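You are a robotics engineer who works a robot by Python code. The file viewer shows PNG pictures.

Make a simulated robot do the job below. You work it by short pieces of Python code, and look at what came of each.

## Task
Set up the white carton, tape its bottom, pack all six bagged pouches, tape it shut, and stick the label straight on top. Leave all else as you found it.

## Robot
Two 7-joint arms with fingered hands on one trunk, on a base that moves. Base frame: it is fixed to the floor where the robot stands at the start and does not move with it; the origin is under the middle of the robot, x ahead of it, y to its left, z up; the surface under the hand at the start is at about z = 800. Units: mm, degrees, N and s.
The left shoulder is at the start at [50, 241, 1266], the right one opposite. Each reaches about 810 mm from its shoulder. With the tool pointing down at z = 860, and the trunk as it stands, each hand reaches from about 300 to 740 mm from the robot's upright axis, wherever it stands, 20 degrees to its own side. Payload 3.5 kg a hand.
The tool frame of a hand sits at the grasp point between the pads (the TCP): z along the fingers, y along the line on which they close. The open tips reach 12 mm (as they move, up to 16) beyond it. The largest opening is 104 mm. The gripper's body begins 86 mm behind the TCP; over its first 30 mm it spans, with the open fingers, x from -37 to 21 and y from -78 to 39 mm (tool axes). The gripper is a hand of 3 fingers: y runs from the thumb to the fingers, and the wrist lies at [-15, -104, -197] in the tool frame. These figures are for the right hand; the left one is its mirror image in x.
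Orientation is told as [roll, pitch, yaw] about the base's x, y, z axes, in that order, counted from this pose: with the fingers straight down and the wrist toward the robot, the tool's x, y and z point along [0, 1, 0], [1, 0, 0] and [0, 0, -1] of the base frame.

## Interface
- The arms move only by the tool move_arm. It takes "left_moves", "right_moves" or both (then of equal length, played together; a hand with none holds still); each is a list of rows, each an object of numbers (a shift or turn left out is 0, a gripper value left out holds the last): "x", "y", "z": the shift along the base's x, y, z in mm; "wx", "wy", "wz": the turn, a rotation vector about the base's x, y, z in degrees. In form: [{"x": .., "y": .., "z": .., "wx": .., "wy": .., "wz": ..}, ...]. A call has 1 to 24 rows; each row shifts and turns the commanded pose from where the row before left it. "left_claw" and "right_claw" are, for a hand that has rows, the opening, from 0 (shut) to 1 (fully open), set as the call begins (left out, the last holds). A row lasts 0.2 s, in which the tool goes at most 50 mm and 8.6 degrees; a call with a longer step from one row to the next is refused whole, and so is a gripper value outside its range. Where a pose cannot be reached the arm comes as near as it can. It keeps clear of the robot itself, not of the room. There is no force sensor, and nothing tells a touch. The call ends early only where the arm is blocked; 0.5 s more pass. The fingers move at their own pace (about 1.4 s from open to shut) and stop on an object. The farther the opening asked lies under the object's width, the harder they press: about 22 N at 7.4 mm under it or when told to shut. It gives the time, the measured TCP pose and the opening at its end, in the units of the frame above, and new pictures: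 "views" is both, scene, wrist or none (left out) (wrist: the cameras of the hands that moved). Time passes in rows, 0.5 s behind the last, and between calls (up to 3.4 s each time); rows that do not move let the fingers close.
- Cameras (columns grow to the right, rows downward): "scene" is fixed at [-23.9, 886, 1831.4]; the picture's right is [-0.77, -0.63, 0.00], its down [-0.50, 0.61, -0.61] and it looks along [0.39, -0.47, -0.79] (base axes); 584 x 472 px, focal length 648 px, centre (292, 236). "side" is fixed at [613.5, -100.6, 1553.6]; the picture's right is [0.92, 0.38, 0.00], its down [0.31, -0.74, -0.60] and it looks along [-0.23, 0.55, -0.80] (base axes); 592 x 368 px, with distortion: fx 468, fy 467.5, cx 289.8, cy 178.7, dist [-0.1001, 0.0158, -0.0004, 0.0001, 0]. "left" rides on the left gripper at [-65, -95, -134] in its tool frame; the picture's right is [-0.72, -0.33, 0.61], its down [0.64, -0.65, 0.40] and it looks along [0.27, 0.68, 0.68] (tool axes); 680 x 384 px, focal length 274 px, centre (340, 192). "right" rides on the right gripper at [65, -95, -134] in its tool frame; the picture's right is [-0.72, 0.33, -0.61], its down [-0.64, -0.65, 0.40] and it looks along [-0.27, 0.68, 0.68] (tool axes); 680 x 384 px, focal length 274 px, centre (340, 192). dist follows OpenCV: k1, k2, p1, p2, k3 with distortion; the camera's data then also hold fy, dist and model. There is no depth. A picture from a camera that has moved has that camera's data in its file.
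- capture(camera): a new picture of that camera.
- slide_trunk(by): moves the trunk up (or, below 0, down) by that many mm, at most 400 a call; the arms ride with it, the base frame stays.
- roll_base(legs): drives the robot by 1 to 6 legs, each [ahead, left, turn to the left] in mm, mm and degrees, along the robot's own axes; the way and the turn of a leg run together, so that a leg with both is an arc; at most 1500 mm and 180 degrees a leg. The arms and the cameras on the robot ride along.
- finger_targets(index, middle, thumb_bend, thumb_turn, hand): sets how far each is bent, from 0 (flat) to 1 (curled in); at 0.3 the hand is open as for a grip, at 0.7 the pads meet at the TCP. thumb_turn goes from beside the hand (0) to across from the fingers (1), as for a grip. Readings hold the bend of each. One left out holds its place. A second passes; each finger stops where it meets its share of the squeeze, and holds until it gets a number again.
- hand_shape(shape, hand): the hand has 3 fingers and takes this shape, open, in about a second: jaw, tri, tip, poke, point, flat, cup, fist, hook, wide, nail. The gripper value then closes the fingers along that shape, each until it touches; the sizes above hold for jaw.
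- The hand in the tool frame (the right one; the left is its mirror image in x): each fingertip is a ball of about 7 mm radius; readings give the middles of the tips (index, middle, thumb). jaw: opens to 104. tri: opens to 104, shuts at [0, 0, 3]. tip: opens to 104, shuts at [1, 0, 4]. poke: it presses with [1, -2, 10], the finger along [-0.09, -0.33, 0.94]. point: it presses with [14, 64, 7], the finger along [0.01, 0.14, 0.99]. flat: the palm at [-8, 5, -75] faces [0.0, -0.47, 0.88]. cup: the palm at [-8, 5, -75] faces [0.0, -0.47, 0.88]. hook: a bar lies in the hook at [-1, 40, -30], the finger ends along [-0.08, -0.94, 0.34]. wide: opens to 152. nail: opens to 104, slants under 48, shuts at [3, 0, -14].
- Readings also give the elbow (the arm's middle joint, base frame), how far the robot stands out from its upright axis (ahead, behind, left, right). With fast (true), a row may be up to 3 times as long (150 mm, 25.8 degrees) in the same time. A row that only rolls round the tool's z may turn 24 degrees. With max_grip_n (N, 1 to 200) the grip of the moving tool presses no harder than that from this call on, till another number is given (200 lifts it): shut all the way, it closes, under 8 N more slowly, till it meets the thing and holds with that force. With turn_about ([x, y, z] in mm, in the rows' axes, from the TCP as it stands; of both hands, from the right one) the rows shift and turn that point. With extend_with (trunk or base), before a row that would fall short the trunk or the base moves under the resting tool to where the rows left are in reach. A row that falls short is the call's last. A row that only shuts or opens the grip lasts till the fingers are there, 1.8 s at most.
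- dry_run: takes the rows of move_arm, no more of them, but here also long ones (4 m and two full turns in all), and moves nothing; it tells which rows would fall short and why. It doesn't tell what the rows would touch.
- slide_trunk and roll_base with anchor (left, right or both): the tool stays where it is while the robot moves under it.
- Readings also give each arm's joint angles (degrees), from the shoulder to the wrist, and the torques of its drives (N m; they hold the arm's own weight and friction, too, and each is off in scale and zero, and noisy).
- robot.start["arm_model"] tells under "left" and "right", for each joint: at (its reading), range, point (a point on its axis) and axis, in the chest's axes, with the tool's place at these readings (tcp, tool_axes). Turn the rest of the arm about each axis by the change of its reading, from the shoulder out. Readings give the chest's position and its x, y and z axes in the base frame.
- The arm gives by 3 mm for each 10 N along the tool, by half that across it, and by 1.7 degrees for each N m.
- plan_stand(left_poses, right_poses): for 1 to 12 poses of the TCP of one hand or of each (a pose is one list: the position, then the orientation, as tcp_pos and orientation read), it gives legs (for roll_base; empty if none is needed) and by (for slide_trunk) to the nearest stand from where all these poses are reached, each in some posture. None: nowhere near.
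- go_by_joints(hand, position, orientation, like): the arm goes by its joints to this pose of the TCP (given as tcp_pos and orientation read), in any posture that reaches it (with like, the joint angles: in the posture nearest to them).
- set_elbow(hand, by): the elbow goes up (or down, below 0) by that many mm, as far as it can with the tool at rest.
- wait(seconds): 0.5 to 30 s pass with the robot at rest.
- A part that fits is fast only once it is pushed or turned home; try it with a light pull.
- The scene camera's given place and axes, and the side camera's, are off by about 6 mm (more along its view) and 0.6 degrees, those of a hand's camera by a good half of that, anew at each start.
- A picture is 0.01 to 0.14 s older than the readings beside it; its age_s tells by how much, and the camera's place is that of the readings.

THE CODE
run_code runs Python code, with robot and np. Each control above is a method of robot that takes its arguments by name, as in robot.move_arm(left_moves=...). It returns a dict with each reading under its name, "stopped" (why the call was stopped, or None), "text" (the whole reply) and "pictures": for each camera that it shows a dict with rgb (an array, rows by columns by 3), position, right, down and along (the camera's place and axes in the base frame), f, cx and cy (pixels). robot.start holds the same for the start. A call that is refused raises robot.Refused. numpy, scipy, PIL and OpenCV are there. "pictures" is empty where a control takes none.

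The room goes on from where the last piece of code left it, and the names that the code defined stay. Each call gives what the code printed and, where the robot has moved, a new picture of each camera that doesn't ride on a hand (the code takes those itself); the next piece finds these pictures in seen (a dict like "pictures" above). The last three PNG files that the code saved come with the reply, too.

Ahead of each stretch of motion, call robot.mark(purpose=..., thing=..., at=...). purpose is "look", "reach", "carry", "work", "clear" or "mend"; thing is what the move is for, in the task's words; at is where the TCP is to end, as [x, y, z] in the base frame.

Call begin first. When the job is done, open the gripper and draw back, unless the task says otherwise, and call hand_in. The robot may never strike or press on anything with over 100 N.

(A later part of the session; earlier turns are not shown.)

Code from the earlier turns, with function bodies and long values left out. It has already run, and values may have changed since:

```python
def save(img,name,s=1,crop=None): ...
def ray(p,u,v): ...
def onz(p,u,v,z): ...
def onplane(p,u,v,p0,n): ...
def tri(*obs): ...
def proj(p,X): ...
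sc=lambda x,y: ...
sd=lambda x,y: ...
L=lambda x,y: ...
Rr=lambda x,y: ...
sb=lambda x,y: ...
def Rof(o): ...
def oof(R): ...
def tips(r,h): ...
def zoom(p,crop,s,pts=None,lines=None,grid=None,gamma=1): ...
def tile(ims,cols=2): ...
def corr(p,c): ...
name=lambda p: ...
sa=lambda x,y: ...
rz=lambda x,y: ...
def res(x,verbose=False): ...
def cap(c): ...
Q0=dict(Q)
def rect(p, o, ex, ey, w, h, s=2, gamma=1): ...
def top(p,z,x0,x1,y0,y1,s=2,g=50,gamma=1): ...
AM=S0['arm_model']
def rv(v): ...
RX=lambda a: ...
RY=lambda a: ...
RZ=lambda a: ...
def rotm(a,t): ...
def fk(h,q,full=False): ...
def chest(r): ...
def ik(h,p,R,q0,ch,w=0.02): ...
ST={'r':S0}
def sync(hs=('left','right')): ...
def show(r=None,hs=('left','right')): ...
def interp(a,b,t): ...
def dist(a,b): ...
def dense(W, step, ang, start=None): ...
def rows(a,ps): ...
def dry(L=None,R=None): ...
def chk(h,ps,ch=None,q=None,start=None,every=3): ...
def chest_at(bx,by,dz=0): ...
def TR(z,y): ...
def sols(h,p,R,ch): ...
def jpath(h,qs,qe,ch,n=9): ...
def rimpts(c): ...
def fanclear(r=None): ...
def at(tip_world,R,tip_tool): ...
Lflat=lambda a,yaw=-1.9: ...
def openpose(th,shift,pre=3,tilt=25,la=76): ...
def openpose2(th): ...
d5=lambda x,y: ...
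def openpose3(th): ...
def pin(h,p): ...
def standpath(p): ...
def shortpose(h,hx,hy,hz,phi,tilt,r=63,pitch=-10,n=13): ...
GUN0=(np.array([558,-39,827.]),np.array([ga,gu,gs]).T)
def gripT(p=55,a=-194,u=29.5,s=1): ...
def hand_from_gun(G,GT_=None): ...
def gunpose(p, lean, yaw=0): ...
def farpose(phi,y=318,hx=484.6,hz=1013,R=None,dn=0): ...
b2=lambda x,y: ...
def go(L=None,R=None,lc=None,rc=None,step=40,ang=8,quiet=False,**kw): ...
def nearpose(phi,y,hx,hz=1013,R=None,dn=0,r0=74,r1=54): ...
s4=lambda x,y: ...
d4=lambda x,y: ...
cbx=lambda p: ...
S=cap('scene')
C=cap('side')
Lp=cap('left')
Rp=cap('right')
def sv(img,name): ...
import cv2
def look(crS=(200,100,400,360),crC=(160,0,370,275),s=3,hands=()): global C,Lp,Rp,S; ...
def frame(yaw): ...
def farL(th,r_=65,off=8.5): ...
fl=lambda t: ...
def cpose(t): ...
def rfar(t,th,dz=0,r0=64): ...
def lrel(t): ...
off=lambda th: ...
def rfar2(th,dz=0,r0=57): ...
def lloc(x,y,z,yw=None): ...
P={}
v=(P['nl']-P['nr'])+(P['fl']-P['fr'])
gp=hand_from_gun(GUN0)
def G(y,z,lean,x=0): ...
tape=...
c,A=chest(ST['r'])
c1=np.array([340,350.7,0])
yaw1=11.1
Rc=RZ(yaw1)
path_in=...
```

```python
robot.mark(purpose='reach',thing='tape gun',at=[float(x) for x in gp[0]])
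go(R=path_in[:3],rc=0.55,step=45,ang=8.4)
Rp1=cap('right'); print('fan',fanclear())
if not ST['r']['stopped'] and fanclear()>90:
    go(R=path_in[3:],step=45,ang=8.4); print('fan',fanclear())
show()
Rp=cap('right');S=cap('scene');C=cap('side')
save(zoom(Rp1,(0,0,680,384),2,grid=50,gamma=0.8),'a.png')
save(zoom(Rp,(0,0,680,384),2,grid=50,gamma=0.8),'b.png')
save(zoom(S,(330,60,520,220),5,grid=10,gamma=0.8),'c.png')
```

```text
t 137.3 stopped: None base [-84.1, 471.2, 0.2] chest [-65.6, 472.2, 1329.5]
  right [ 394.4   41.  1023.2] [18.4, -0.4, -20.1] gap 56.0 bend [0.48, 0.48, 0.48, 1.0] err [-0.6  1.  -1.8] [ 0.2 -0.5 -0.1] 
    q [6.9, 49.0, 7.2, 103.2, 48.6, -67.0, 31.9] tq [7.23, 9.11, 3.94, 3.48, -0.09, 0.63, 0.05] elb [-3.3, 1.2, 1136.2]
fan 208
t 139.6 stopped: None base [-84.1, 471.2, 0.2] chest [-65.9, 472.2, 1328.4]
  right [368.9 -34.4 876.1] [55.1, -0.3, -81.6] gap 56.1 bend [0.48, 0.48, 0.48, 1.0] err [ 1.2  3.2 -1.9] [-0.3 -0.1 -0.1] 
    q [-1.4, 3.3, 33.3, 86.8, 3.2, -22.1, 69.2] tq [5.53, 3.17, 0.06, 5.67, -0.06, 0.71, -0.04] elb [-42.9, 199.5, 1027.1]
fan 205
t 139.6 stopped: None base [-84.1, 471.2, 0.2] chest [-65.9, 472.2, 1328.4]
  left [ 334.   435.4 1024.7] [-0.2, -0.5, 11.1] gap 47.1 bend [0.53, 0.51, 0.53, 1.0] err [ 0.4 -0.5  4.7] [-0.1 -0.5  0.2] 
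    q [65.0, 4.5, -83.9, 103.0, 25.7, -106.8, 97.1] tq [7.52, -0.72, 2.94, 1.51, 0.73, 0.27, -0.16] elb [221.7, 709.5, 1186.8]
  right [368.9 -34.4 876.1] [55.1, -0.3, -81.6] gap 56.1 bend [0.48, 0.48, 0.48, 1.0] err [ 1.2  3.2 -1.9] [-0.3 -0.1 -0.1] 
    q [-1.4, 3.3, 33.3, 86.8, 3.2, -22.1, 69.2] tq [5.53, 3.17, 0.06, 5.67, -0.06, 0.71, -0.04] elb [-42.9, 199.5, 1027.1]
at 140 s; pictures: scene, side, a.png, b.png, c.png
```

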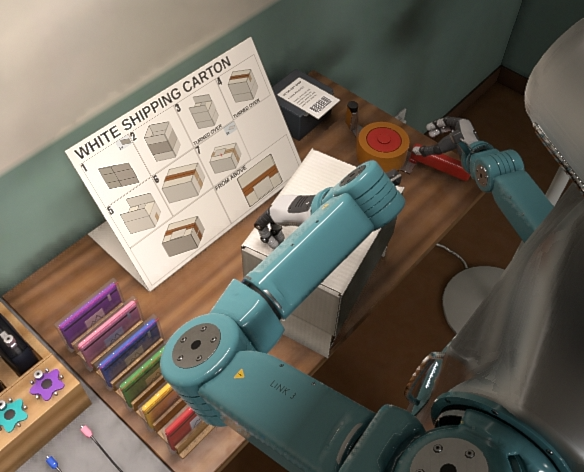

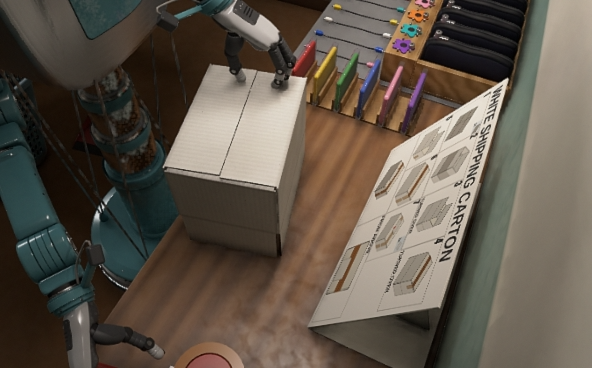

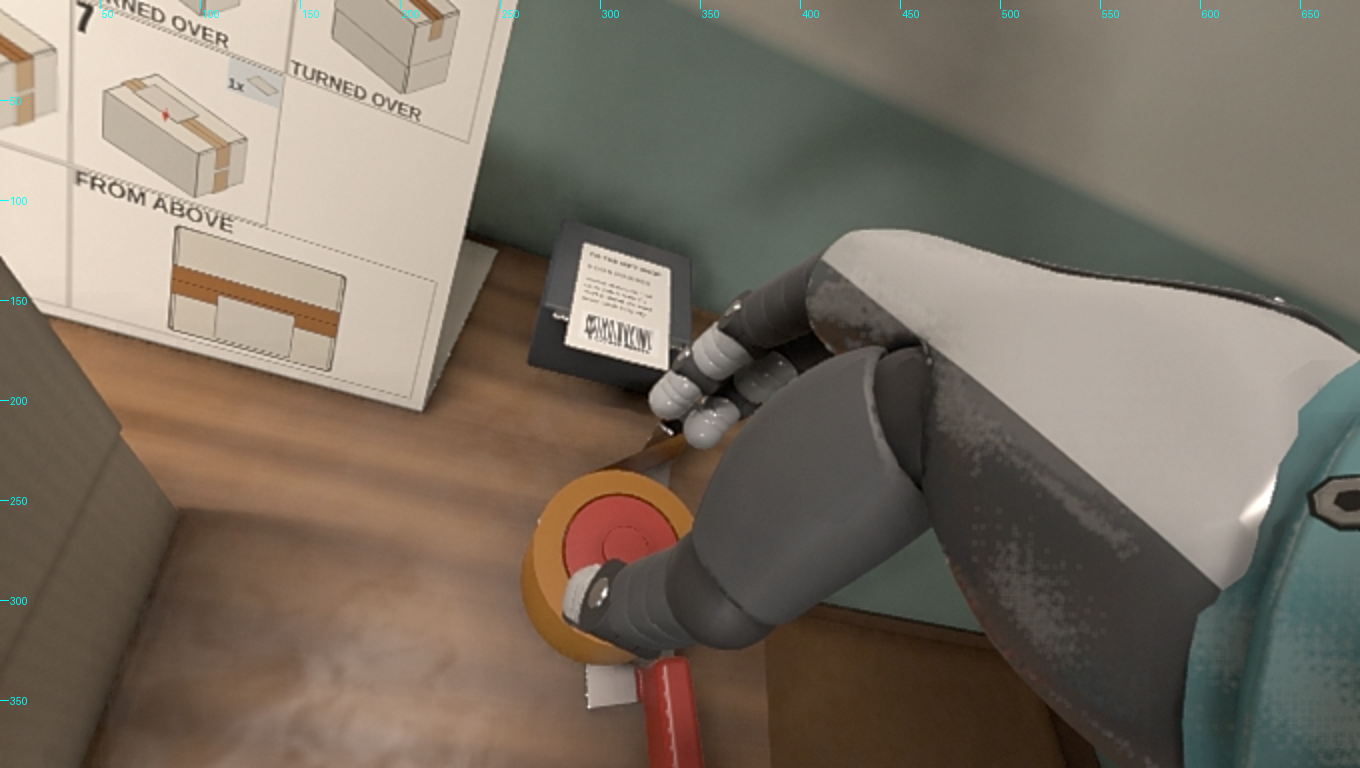

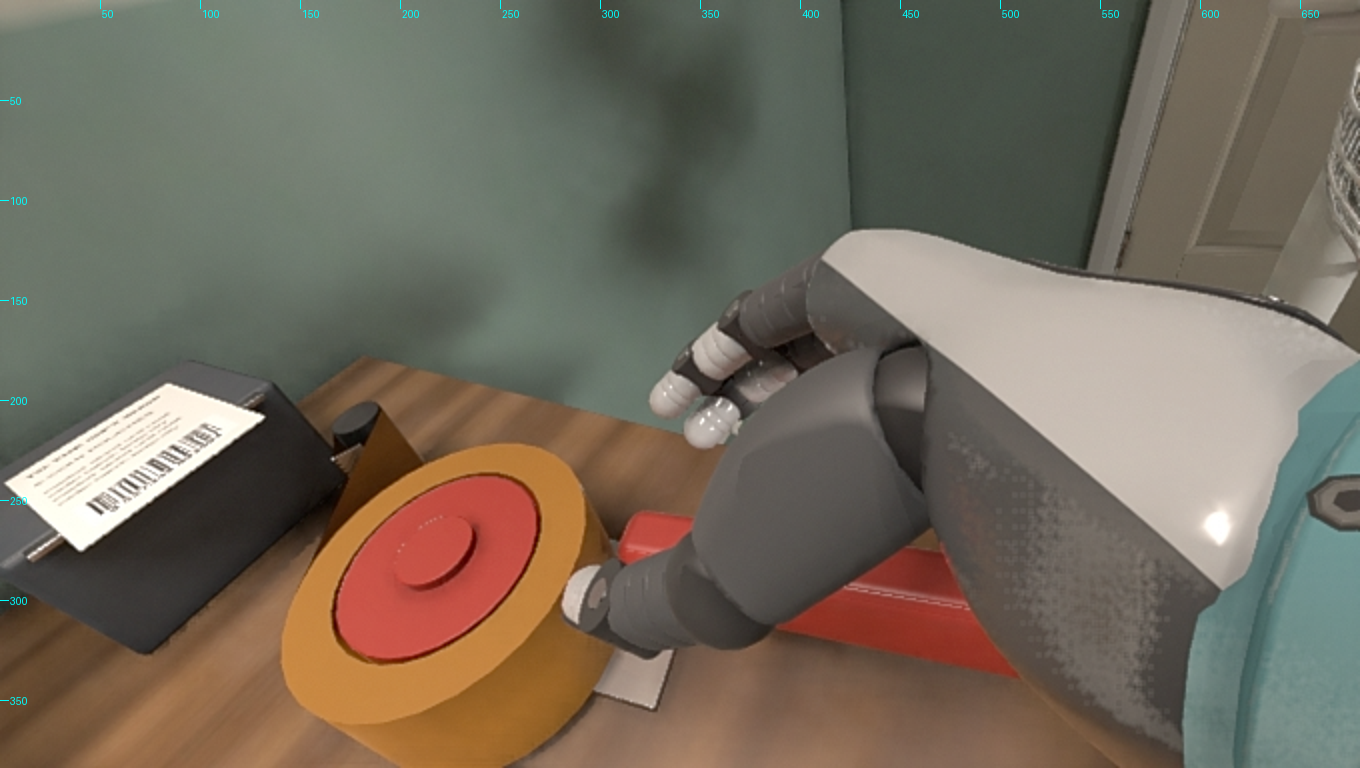

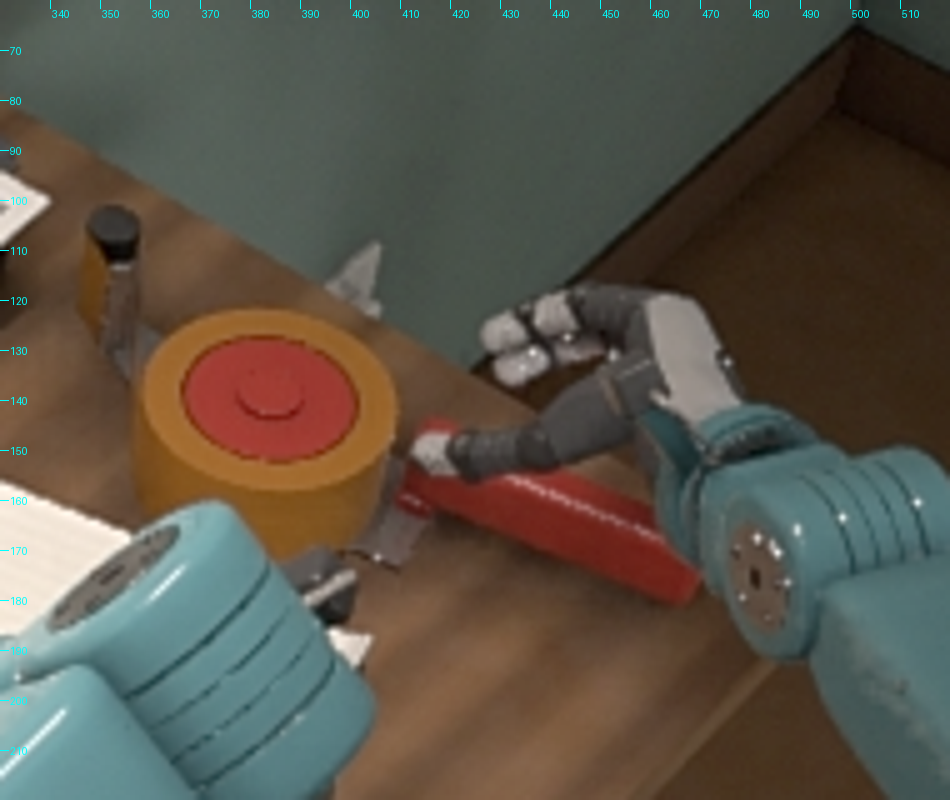

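```python
ims=[zoom(Rp,(150,190,220,290),8,grid=10,gamma=0.6),zoom(Rp1,(295,190,365,250),8,grid=10,gamma=0.6),zoom(Q0['right'],(280,210,350,270),8,grid=10,gamma=0.6)]
save(ims[0],'a.png'); save(tile(ims[1:]),'b.png')
def gw(v,G=None): G=G or GUN0; return G[0]+G[1]@np.array(v,float)
hl=[(gw([-168,29.5+du,ds]),gw([-301,29.5+du,ds])) for du in(-11,11) for ds in (-17,15)]
```

```text
at 140 s; pictures: a.png, b.png
```

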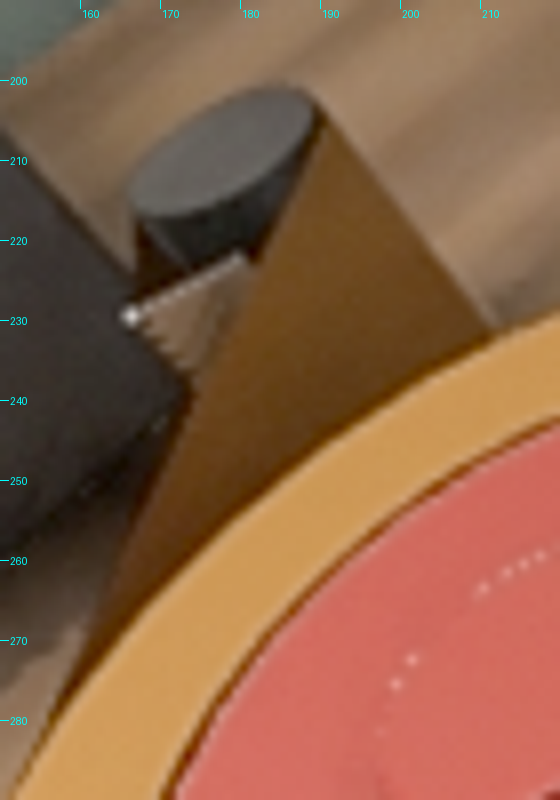

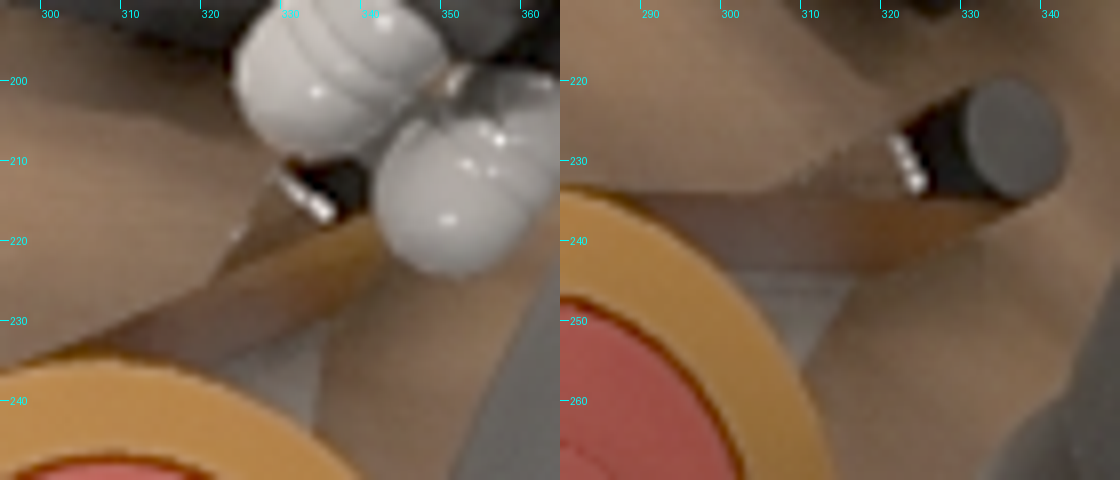

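```python
def gl(X,G=None): G=G or GUN0; return G[1].T@(np.array(X)-G[0])
Qr=Q0['right']
for n,obs in [('roller top',[(Rp,178,209),(Qr,336.8,227),(S,352.7,104.7)]),('blade tip',[(Rp,166.3,229.3),(Rp1,329.5,212),(Qr,321.7,227)]),('blade root',[(Rp,181,222),(Rp1,336.5,217),(Qr,325,233.7)]),
   ('hub',[(Rp,218,275.5),(Qr,277.5,277.5),(Rp1,313.5,273),(S,384,138.5)]),('plate corner',[(Rp,328,354.5),(Rp1,293.5,354),(S,409.5,173.5)])]:
    X,e=tri(*obs);print(n,X,gl(X),e)
save(zoom(Rp,(130,180,530,384),3,lines=hl,gamma=0.8),'a.png')
save(zoom(Rp1,(250,220,400,384),4,lines=hl,gamma=0.8),'b.png')
save(zoom(S,(380,110,490,200),7,lines=hl,pts=list(tips(ST['r'],'right')),gamma=0.8),'c.png')
```

```text
roller top [557.8 -39.6 854.1] [-0.3 -0.6 27.1] [0.9 0.6 0.4]
blade tip [538.7 -15.8 856.5] [-15.7  25.9  29.5] [0.2 0.7 0.8]
blade root [534.8 -27.1 854.3] [-21.2  15.2  27.3] [0.9 0.4 0.6]
hub [445.1   2.9 855. ] [-105.5   58.1   28. ] [0.4 0.9 1.  0.5]
plate corner [368.9   4.6 800.8] [-180.6   71.1  -26.2] [0.6 0.6 0.3]
at 140 s; pictures: a.png, b.png, c.png
```

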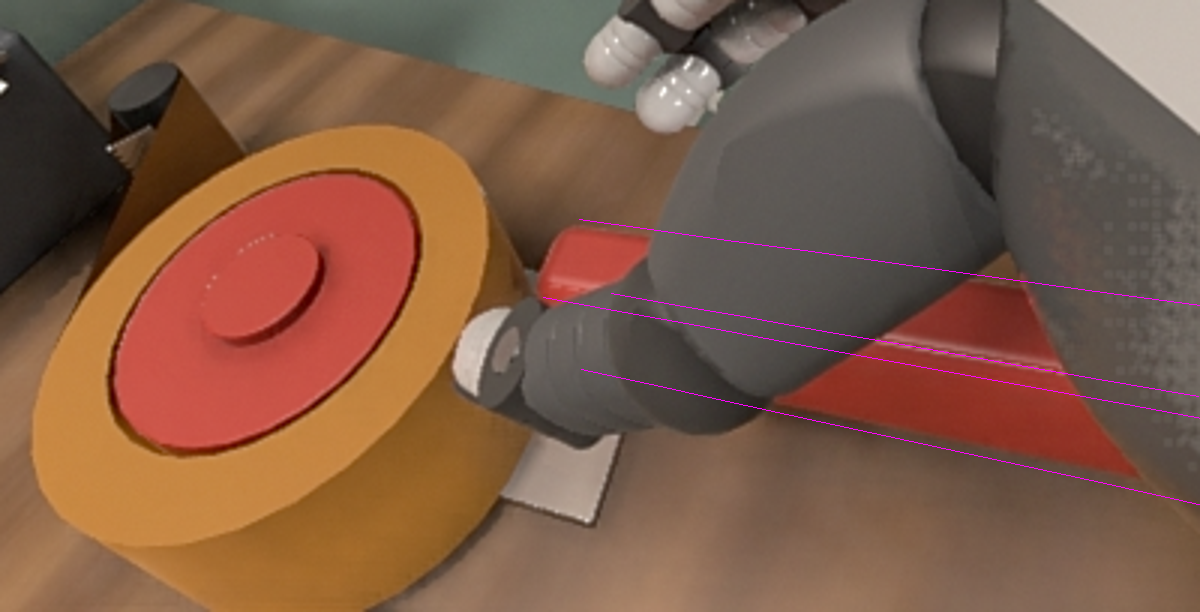

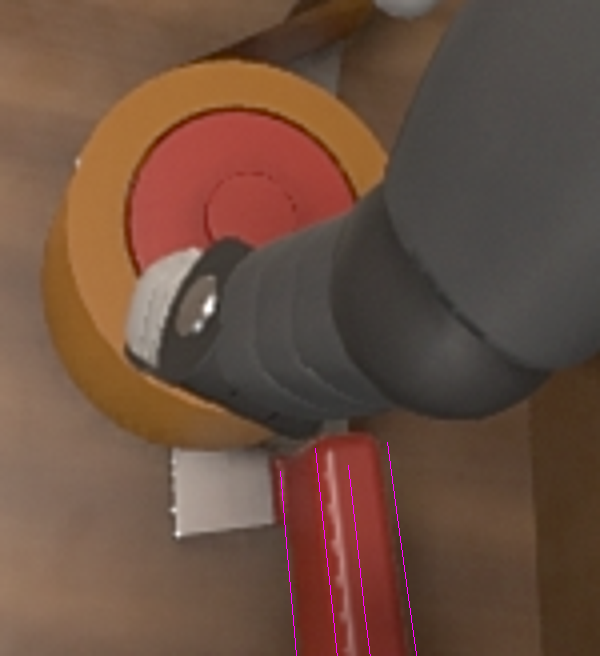

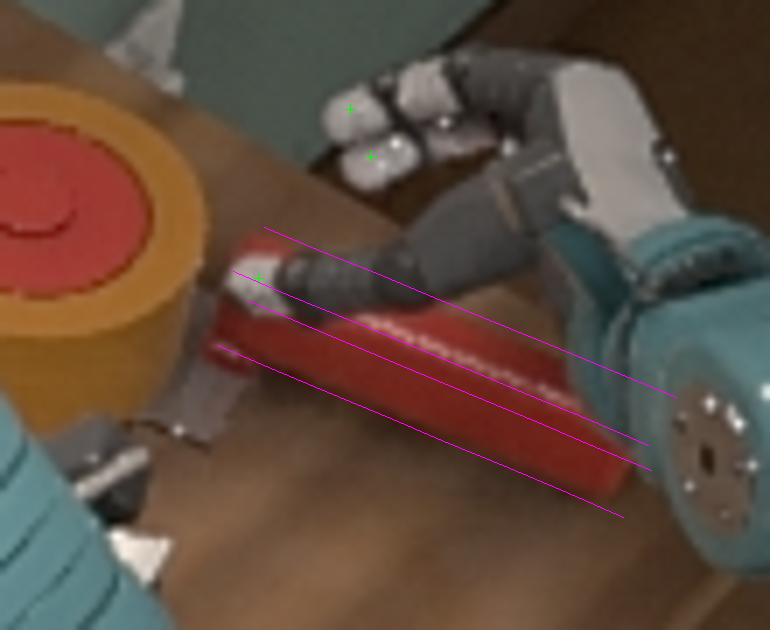

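```python
robot.mark(purpose='reach',thing='tape gun',at=[float(x) for x in gp[0]])
go(R=[(gp[0]+[-0.5,-1.5,18],gp[1]),(gp[0]+[-0.5,-1.5,1],gp[1])],step=30)
print(gl(tips(ST['r'],'right')[0]),gl(tips(ST['r'],'right')[1]),gl(tips(ST['r'],'right')[2]))
ST['r']=robot.move_arm(right_moves=[{}],right_claw=0.0)
show()
print([gl(t) for t in tips(ST['r'],'right')])
Rp=cap('right');S=cap('scene');C=cap('side')
save(zoom(Rp,(0,0,680,384),2,grid=50,gamma=0.8,lines=hl),'a.png')
save(zoom(S,(330,60,520,220),5,grid=10,gamma=0.8),'c.png')
```

```text
t 140.6 stopped: None base [-84.1, 471.2, 0.2] chest [-65.7, 472.4, 1328.4]
  right [368.  -39.8 827.3] [55.1, -0.4, -81.8] gap 56.1 bend [0.48, 0.48, 0.48, 1.0] err [ 0.8 -0.7 -3.7] [-0.4 -0.2 -0.3] 
    q [0.7, 5.1, 32.7, 73.8, 4.3, -11.7, 68.5] tq [5.87, 4.06, 0.21, 5.55, -0.04, 0.77, 0.01] elb [-31.6, 188.4, 1026.5]
[-181.4   -8.6    3.2] [-191.2   -7.5  -10.4] [-185.2   64.3   -2.9]
t 143.5 stopped: None base [-84.1, 471.2, 0.2] chest [-65.8, 472.5, 1328.5]
  left [ 333.9  435.4 1024.7] [-0.2, -0.4, 11.1] gap 47.1 bend [0.53, 0.51, 0.53, 1.0] err [ 0.3 -0.5  4.7] [-0.1 -0.4  0.2] 
    q [65.0, 4.5, -83.9, 103.0, 25.7, -106.7, 97.1] tq [7.43, -0.82, 2.88, 1.35, 0.67, 0.06, -0.15] elb [225.0, 707.3, 1185.9]
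  right [368.4 -39.6 827.3] [55.2, -0.3, -81.8] gap 13.4 bend [0.65, 0.65, 0.63, 1.0] err [ 1.2 -0.5 -3.7] [-0.3 -0.2 -0.3] 
    q [0.9, 4.9, 32.9, 73.6, 4.1, -11.5, 68.4] tq [4.26, 3.15, -0.01, 3.25, -0.07, 0.22, -0.07] elb [-30.2, 191.9, 1030.3]
[array([-181.5,   14.1,    1.8]), array([-191.5,   13.5,  -11.1]), array([-185.2,   44.9,   -1.7])]
at 144 s; pictures: scene, side, a.png, c.png
```

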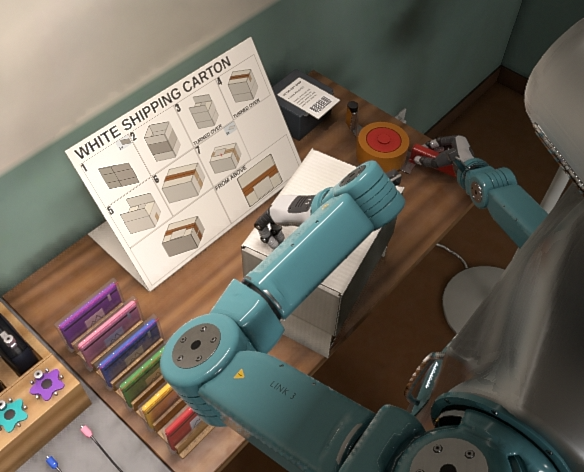

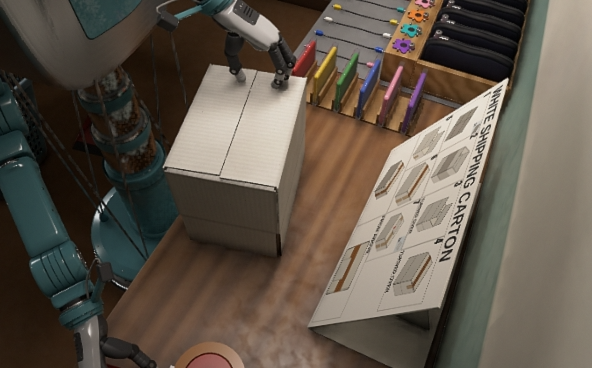

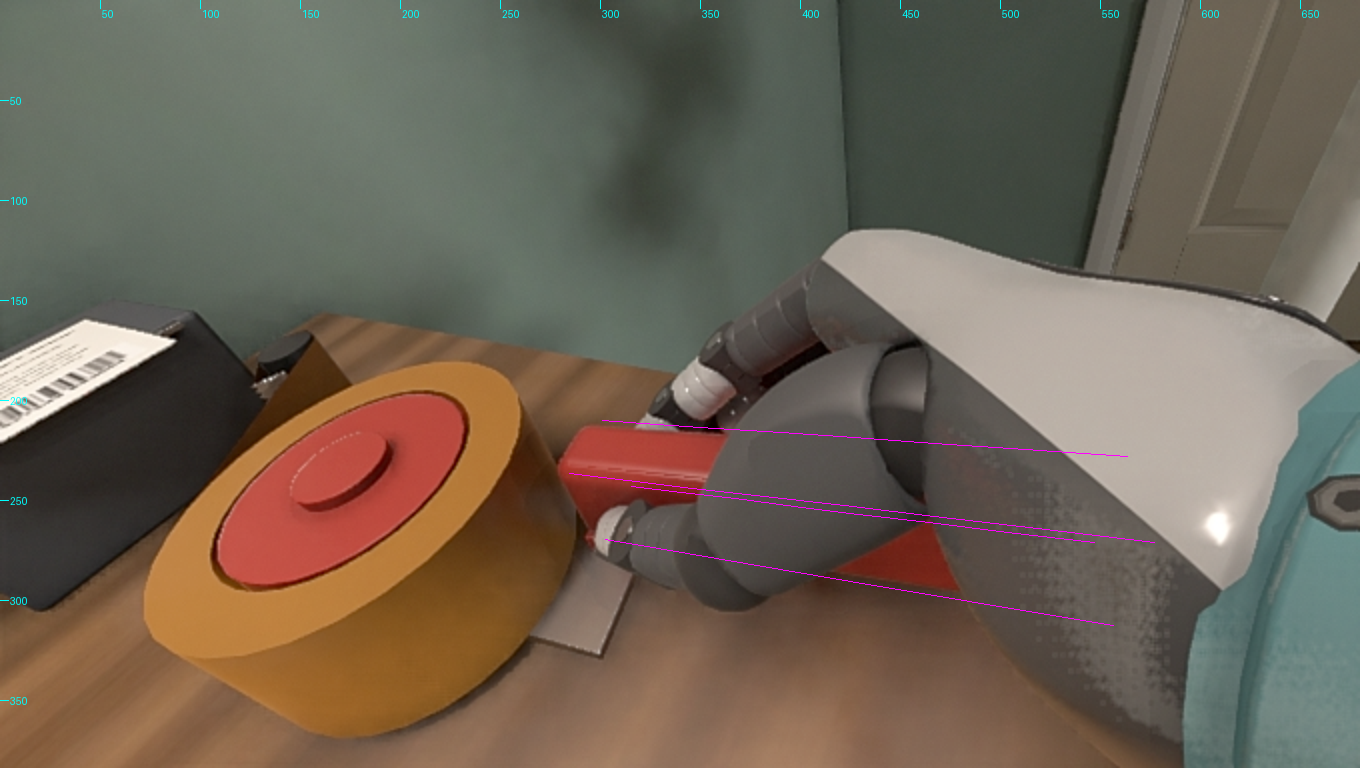

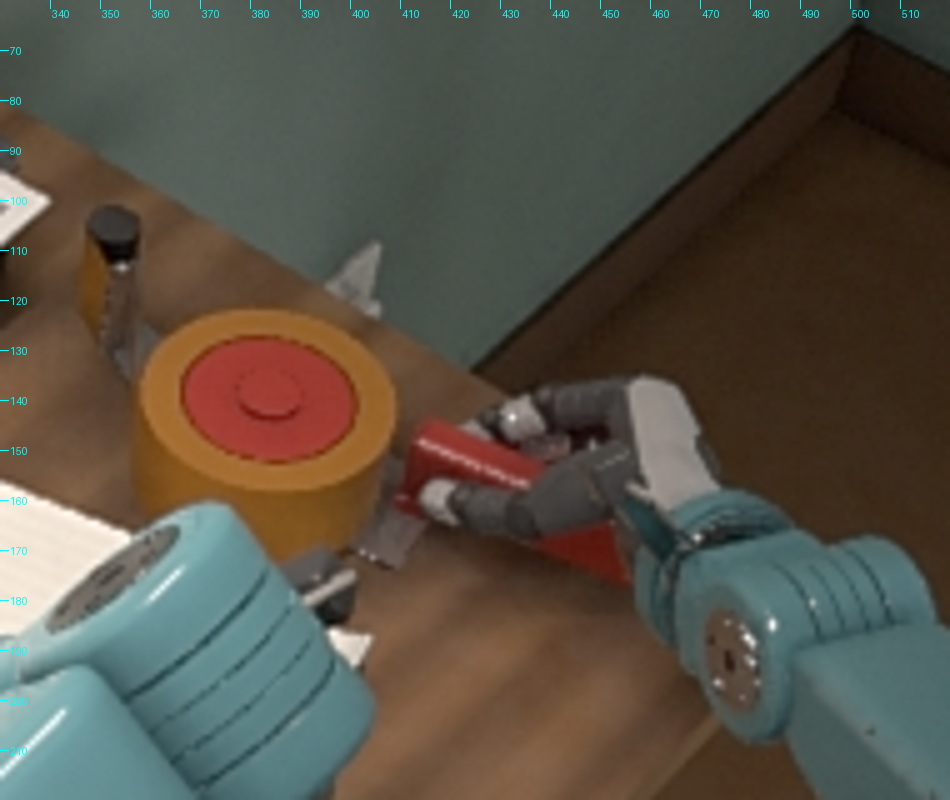

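```python
def pose_now(h='right',r=None):
    r=r or ST['r']; return np.array(r[h+'_tcp_pos']),Rof(r[h+'_orientation'])
hp=pose_now()
GT=(GUN0[1].T@(hp[0]-GUN0[0]),GUN0[1].T@hp[1]); GT_pick=GT; HP_pick=hp; Rp_grip0=Rp
print(GT)
def gun_from_hand(hp,g=None):
    g=g or GT; Rg=hp[1]@g[1].T; return hp[0]-Rg@g[0],Rg
def Gp(p,pitch,yaw=0): return (np.array(p,float),RZ(yaw)@GUN0[1]@RY(pitch))
path=[hand_from_gun(Gp([550,-41,840],5)),hand_from_gun(Gp([535,-42,870],15)),hand_from_gun(Gp([515,-35,905],28,3))]
print([(p,oof(R)) for p,R in path])
robot.mark(purpose='carry',thing='tape gun',at=[375,144,1142])
go(R=path,step=30)
Rp=cap('right');S=cap('scene');C=cap('side')
def circ(c,r,n=24): return [np.array(c)+r*np.array([np.cos(t),np.sin(t),0]) for t in np.linspace(0,2*np.pi,n+1)]
GL=[circ([0,0,27],12),circ([0,0,-25],12),circ([-106,58.2,24.5],54),circ([-106,58.2,-23.5],54),circ([-106,58.2,25],37),[[-16,25,27],[-21,15,27],[-21,15,-25],[-16,25,-25],[-16,25,27]],
    [[-180.6,40,-26],[-180.6,71,-26],[-150,71,-26]]]+[[[-168,29.5+du,ds],[-301,29.5+du,ds]] for du in (-10,10) for ds in (-15,15)]
def glines(G): return [[gw(v,G) for v in l] for l in GL]
Gn=gun_from_hand(pose_now())
save(zoom(Rp_grip0,(0,100,500,384),2.5,grid=50,gamma=0.8,lines=glines(GUN0)),'a.png')
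save(zoom(Rp,(0,100,500,384),2.5,grid=50,gamma=0.8,lines=glines(Gn)),'b.png')
save(zoom(S,(330,20,520,200),5,grid=10,gamma=0.8,lines=glines(Gn)),'c.png')
```

```text
(array([-187.6,   27.4,    0.3]), array([[ 0.6, -0. ,  0.8],
       [ 0. , -1. , -0. ],
       [ 0.8,  0. , -0.6]]))
[(array([361.1, -41.5, 856.6]), array([ 50.2,  -0.3, -81.8])), (array([351.8, -41.6, 918.8]), array([ 40.2,  -0.4, -81.7])), (array([347.3, -41.1, 993.3]), array([ 27.2,  -0.4, -78.6]))]
t 146.0 stopped: None base [-84.1, 471.2, 0.2] chest [-65.5, 472.2, 1328.5]
  right [347.5 -39.  991.9] [26.9, -0.7, -78.8] gap 12.6 bend [0.65, 0.65, 0.63, 1.0] err [ 0.2  2.1 -1.4] [-0.3  0.2 -0.2] 
    q [2.8, 18.9, 24.4, 112.7, -3.1, -79.7, 68.3] tq [8.57, 6.99, 2.43, 6.57, -0.33, 1.2, 0.27] elb [-16.7, 120.5, 1047.6]
at 146 s; pictures: scene, side, a.png, b.png, c.png
```

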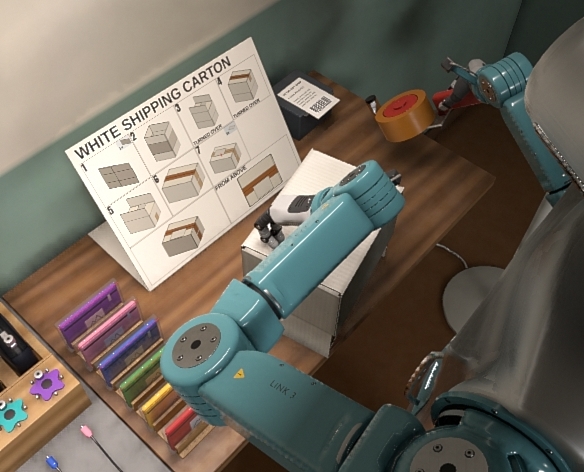

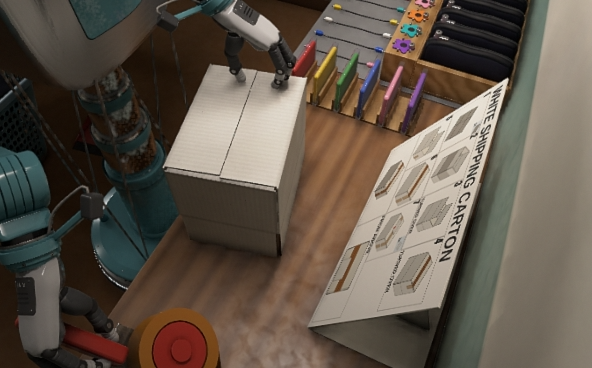

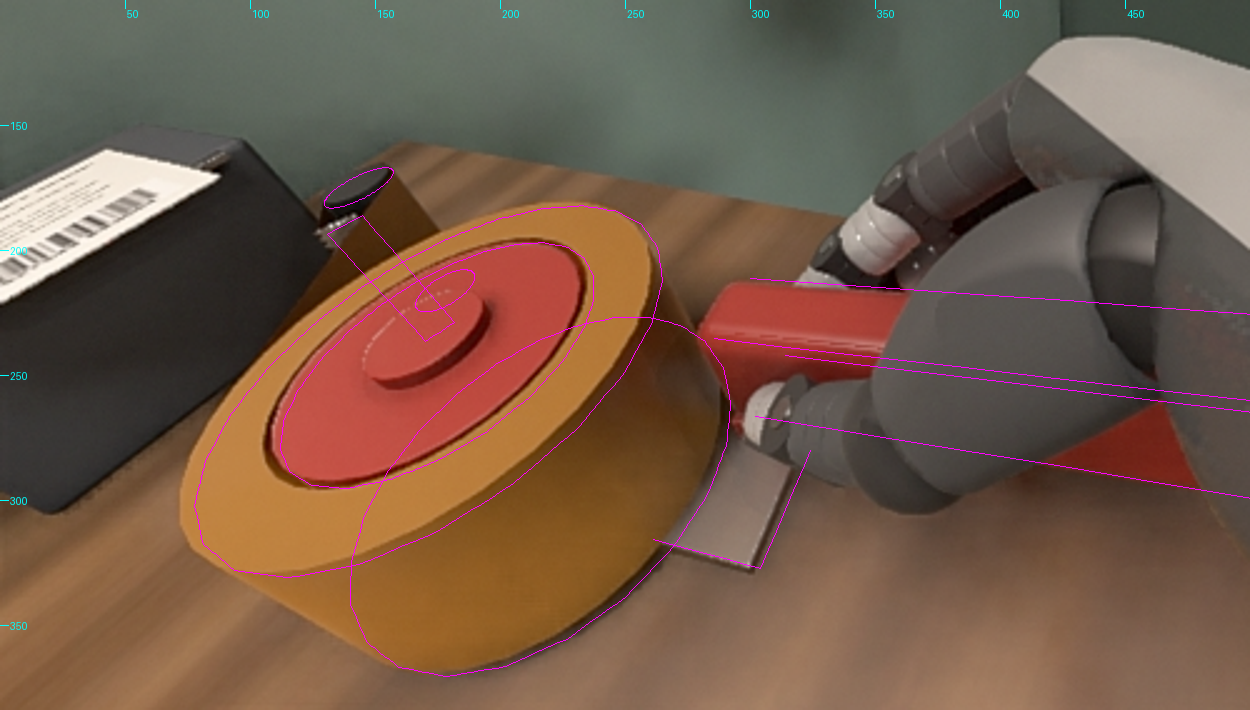

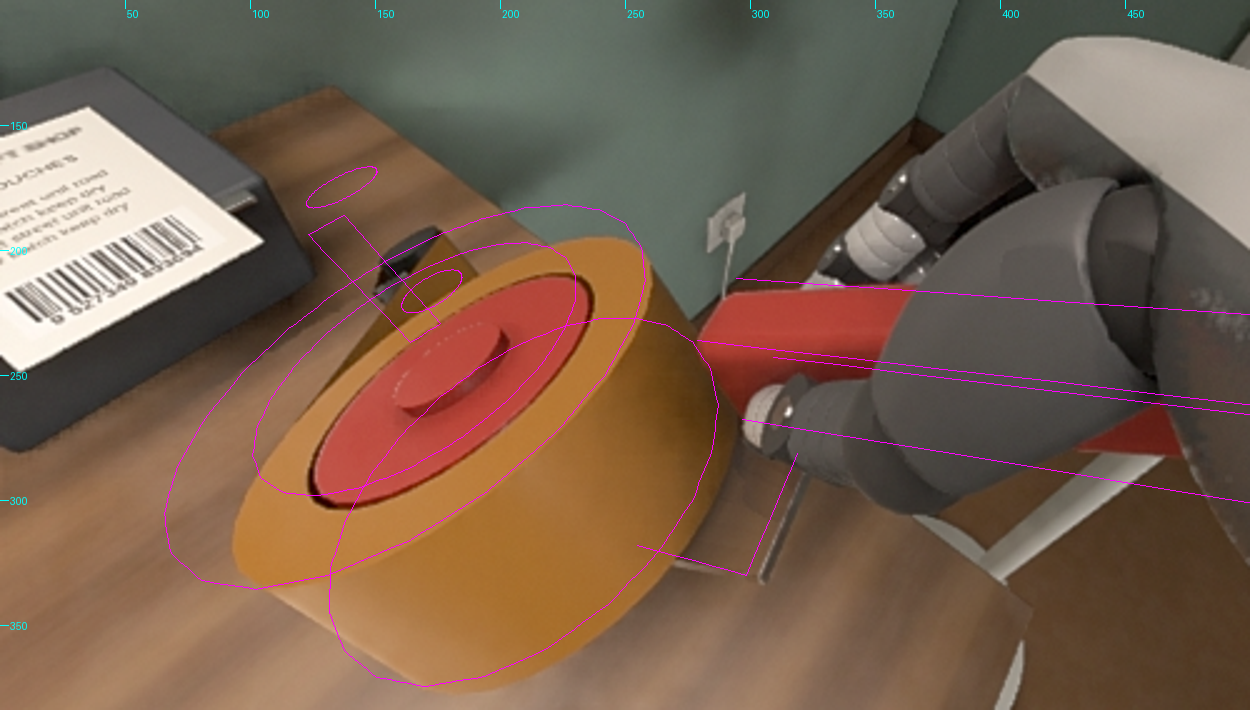

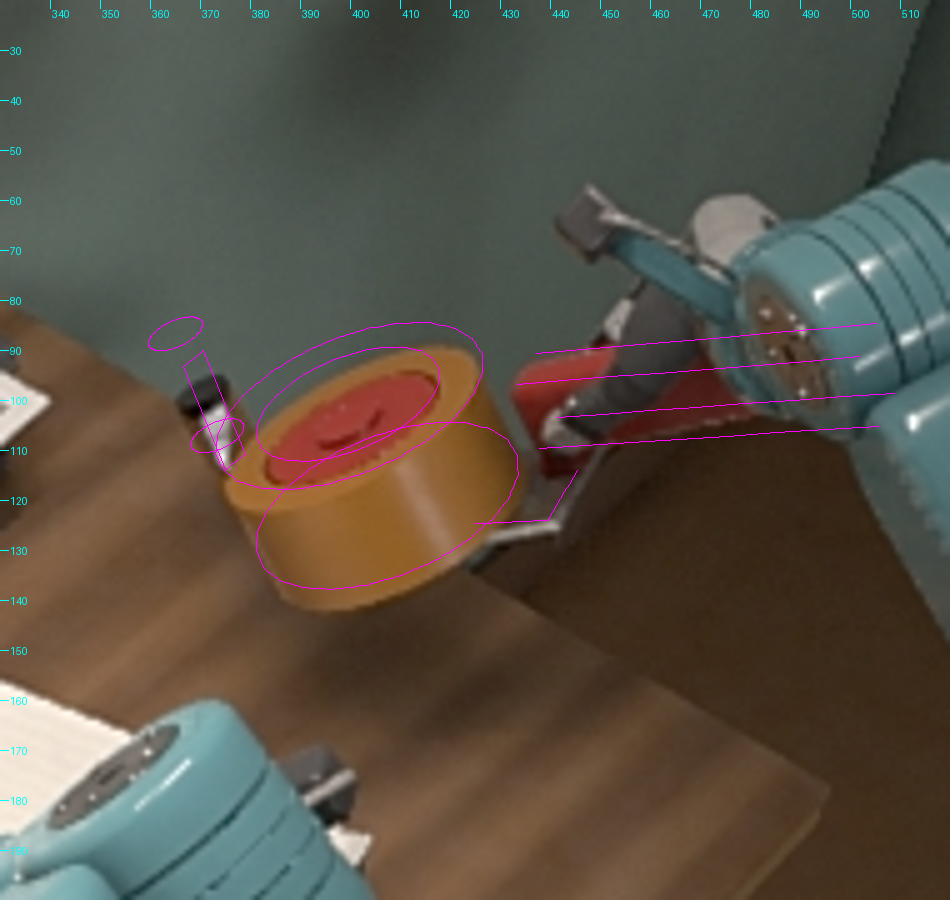

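```python
from scipy.optimize import least_squares
from scipy.spatial.transform import Rotation as Rot
from scipy import ndimage as ndi
def disc_pts(p,seed,thr=0.0):
    a=np.asarray(p['rgb']).astype(float); a=cv2.GaussianBlur(a,(0,0),0.7)
    f=(a[...,1]-a[...,2])/(a[...,0]+1)   # orange: G>>B ; red: G~B
    red=(a[...,0]>1.45*a[...,1])&(f<0.13)
    red=ndi.binary_closing(red,iterations=2)
    lab,n=ndi.label(red); l=lab[int(seed[1]),int(seed[0])]
    m=ndi.binary_fill_holes(lab==l).astype(np.uint8)
    cs,_=cv2.findContours(m,cv2.RETR_EXTERNAL,cv2.CHAIN_APPROX_NONE)
    c=max(cs,key=len)[:,0,:].astype(float)+0.5
    return c[::4]
d0=disc_pts(Rp_grip0,(140,270))
X=np.array([gl(onplane(Rp_grip0,u,v,gw([0,0,24.5]),GUN0[1][:,2])) for u,v in d0])
A=np.c_[2*X[:,:2],np.ones(len(X))];s=np.linalg.lstsq(A,(X[:,:2]**2).sum(1),rcond=None)[0];rr=np.sqrt(s[2]+s[0]**2+s[1]**2)
print(s[:2],rr,np.std(np.linalg.norm(X[:,:2]-s[:2],axis=1)))
def fitgun(p,seed,roller_uv,extra=(),g0=None,hp=None,wprior=1.0,verbose=True):
    g0=g0 or GT; hp=hp or pose_now()
    d=disc_pts(p,seed); rays=[ray(p,u,v) for u,v in d]; O=np.array([r[0] for r in rays]);Dn=np.array([r[1] for r in rays])
    tp=tips(ST['r'],'right')
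    def mk(x): return (g0[0]+x[:3],Rot.from_rotvec(np.radians(x[3:])).as_matrix()@g0[1])
    def f(x):
        G=gun_from_hand(hp,mk(x)); o=(O-G[0])@G[1];dd=Dn@G[1];t=(24.5-o[:,2])/dd[:,2];Q=o+dd*t[:,None]
        r1=(np.linalg.norm(Q[:,:2]-HUB,axis=1)-RDISC)*0.5
        r2=(proj(p,gw([0,0,27],G))-np.array(roller_uv))*2 if roller_uv is not None else np.zeros(0)
        r3=[(proj(pp,gw(v,G))-np.array(uv))*1.5 for pp,v,uv in extra]
        tl=(tp-G[0])@G[1]
        r4=[(tl[2,1]+(tl[0,1]+tl[1,1])/2)/2-29.3, (tl[0,1]-tl[1,1])*0.3]
        return np.r_[r1,r2,np.ravel(r3),r4,x[[0,2]]*0.3*wprior,x[3:]*0.03]
    s=least_squares(f,np.zeros(6),loss='soft_l1'); g=mk(s.x)
    if verbose:
        e=Rot.from_matrix(g[1]@gripT(55)[1].T).as_rotvec(degrees=True)
        print('grip',g[0],'rot vs p55 (a,u,s)',e,'rms',np.sqrt(np.mean(s.fun**2)).round(2),'last',s.fun[len(d):].round(1))
    return g
HUB=np.array([-105.5,58.2]);RDISC=rr
GT=fitgun(Rp,(150,285),(163.5,198.5),extra=[(Rp,[-180.6,71,-26],(305.5,332)),(S,[0,0,27],(370.5,98)),(C,[-105.5,58.2,28],(182,349.5))])
Gn=gun_from_hand(pose_now());print(Gn)
save(zoom(Rp,(0,100,500,384),2.5,grid=50,gamma=0.8,lines=glines(Gn)),'b.png')
save(zoom(S,(330,20,520,200),5,grid=10,gamma=0.8,lines=glines(Gn)),'c.png')
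save(zoom(C,(0,250,260,368),4,grid=10,gamma=0.8,lines=glines(Gn)),'a.png')
```

```text
[-101.2   58. ] 36.429796997994416 0.3793084089957822
grip [-186.7   28.2    0.8] rot vs p55 (a,u,s) [-2.7 -9.9  0.5] rms 0.54 last [ 0.7  3.1 -0.3  0.1  1.   1.5  0.6  0.6  1.1  0.3  0.3  0.2 -0.1 -0.3  0. ]
(array([496.3, -40.4, 875.6]), array([[ 0.8, -0.2,  0.6],
       [ 0.1,  1. ,  0.1],
       [-0.6,  0. ,  0.8]]))
at 146 s; pictures: b.png, c.png, a.png
```

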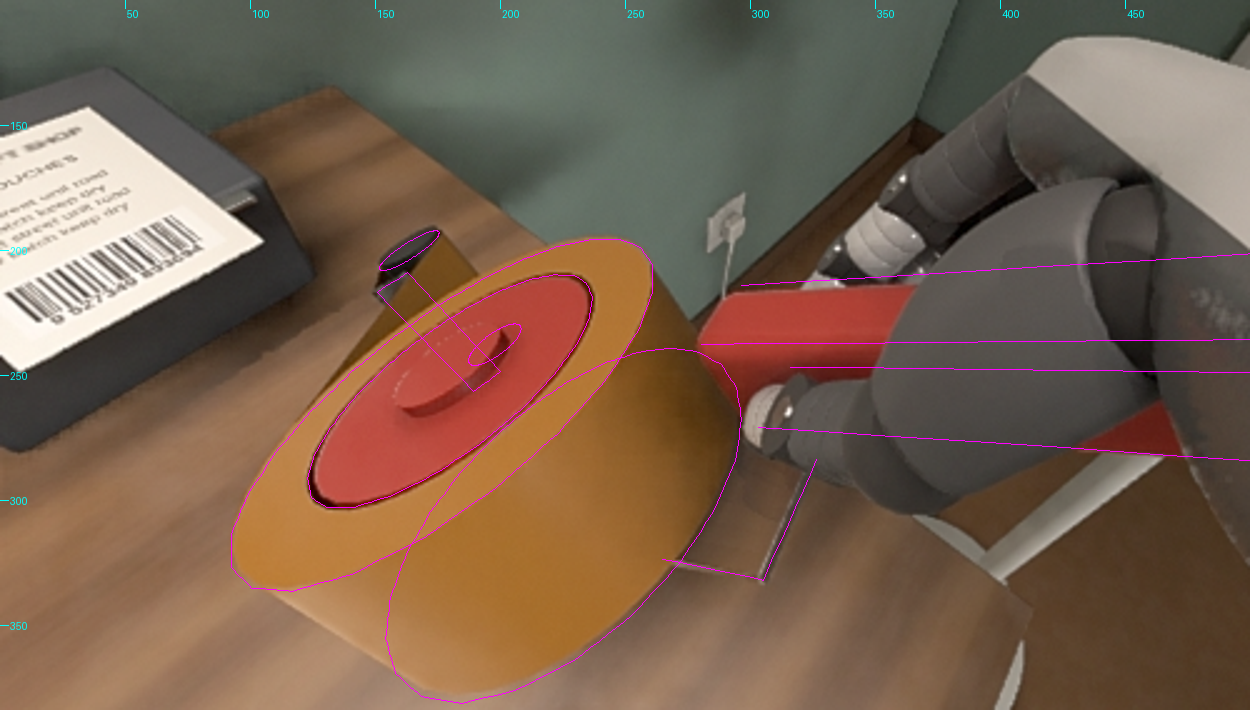

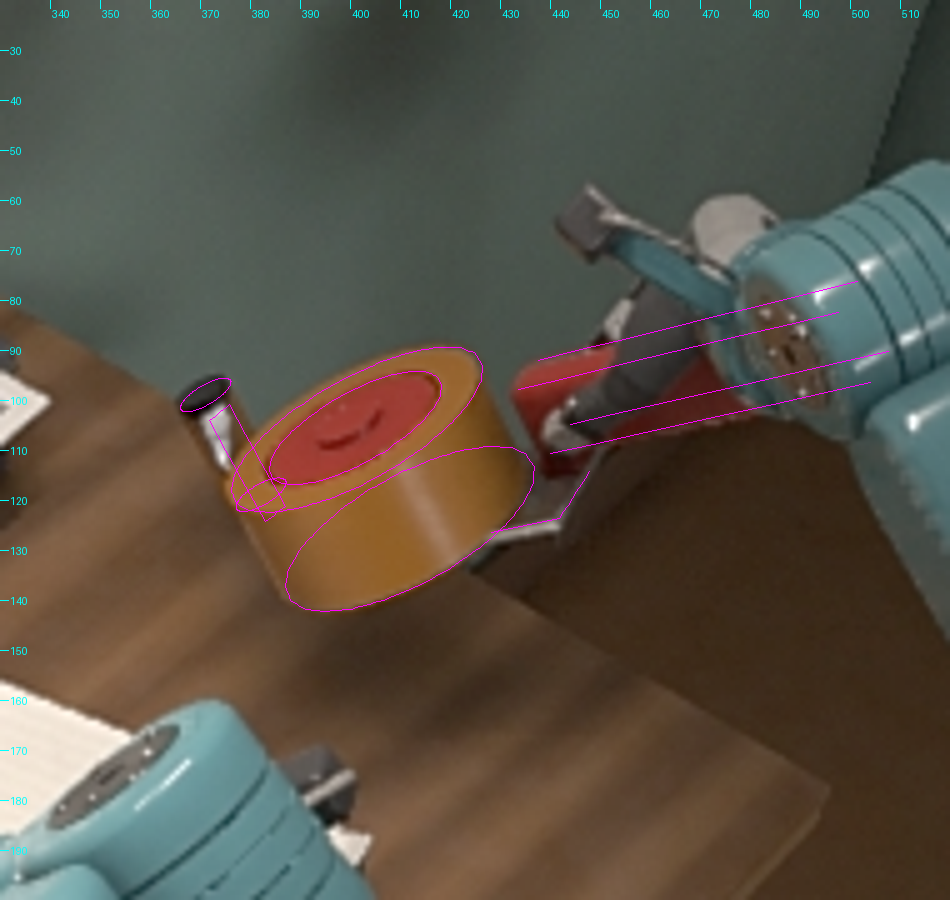

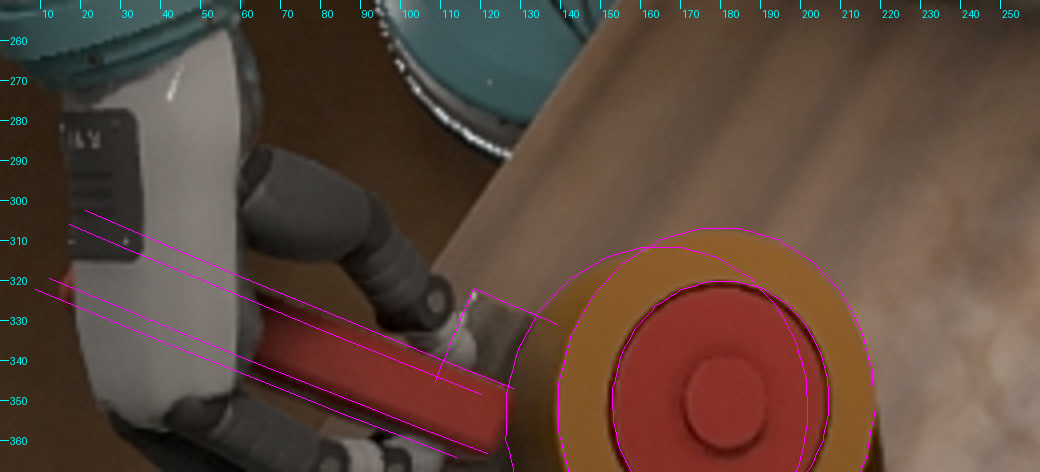

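```python
def Hp(tcp,pitch,yaw): return (np.array(tcp,float),RZ(yaw)@GUN0[1]@RY(pitch)@GT[1])
def G(y,z,lean,x=0): return hand_from_gun(gunpose(c1+Rc@np.array([x,y,z]),lean,yaw1))
path=[Hp([372,-10,1060],45,35),Hp([395,30,1115],60,80),Hp([395,70,1140],75,130),G(-165,966,-15)]
for p in path: print(p[0],oof(p[1]),gun_from_hand(p)[0])
q=chk('right',path,every=2)
dry(R=path)
```

```text
[ 372.  -10. 1060.] [ 19.9  -1.8 -44.4] [486.8  60.  927.4]
[ 395.   30. 1115.] [ 4.9 -1.2  1. ] [425.6 121.9 952.9]
[ 395.   70. 1140.] [-10.1  -0.5  51.2] [378.1 122.6 959.4]
[ 385.5  114.5 1139. ] [-25.8 -14.8 104. ] [371.8 188.8 966. ]
r 0 [ 356.  -31. 1016.] [  3.  25.  24. 114.   8. -81.  60.] e0.0 elb [ -18.   93. 1060.]
r 2 [ 372.  -10. 1060.] [  6.  39.  21. 113.  30. -82.  47.] e0.0 elb [  -7.   33. 1102.]
r 4 [ 384.   10. 1088.] [ 10.  51.  14. 109.  47. -79.  31.] e0.0 elb [   4.   -8. 1149.]
r 6 [ 395.   30. 1115.] [ 22.  60.   2. 103.  62. -78.  12.] e0.0 elb [  33.  -29. 1193.]
r 8 [ 395.   50. 1128.] [ 28.  63.  -4. 101.  74. -76. -14.] e0.0 elb [  40.  -35. 1212.]
r 10 [ 395.   70. 1140.] [ 37.  63. -13.  97.  84. -80. -39.] e0.0 elb [  58.  -34. 1226.]
r 12 [ 390.   92. 1140.] [ 35.  62. -11.  91. 102. -81. -70.] e0.0 elb [  57.  -31. 1217.]
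r 14 [ 386.  114. 1139.] [ 43.  58. -19.  79. 116. -92. -99.] e0.0 elb [  82.  -20. 1218.]
every row is in reach
right fingertips at the last pose, as now bent (base frame): [[380.0, 128.0, 1135.0], [395.0, 130.0, 1142.0], [391.0, 99.0, 1130.0]]
at 146 s; pictures: scene, side
```

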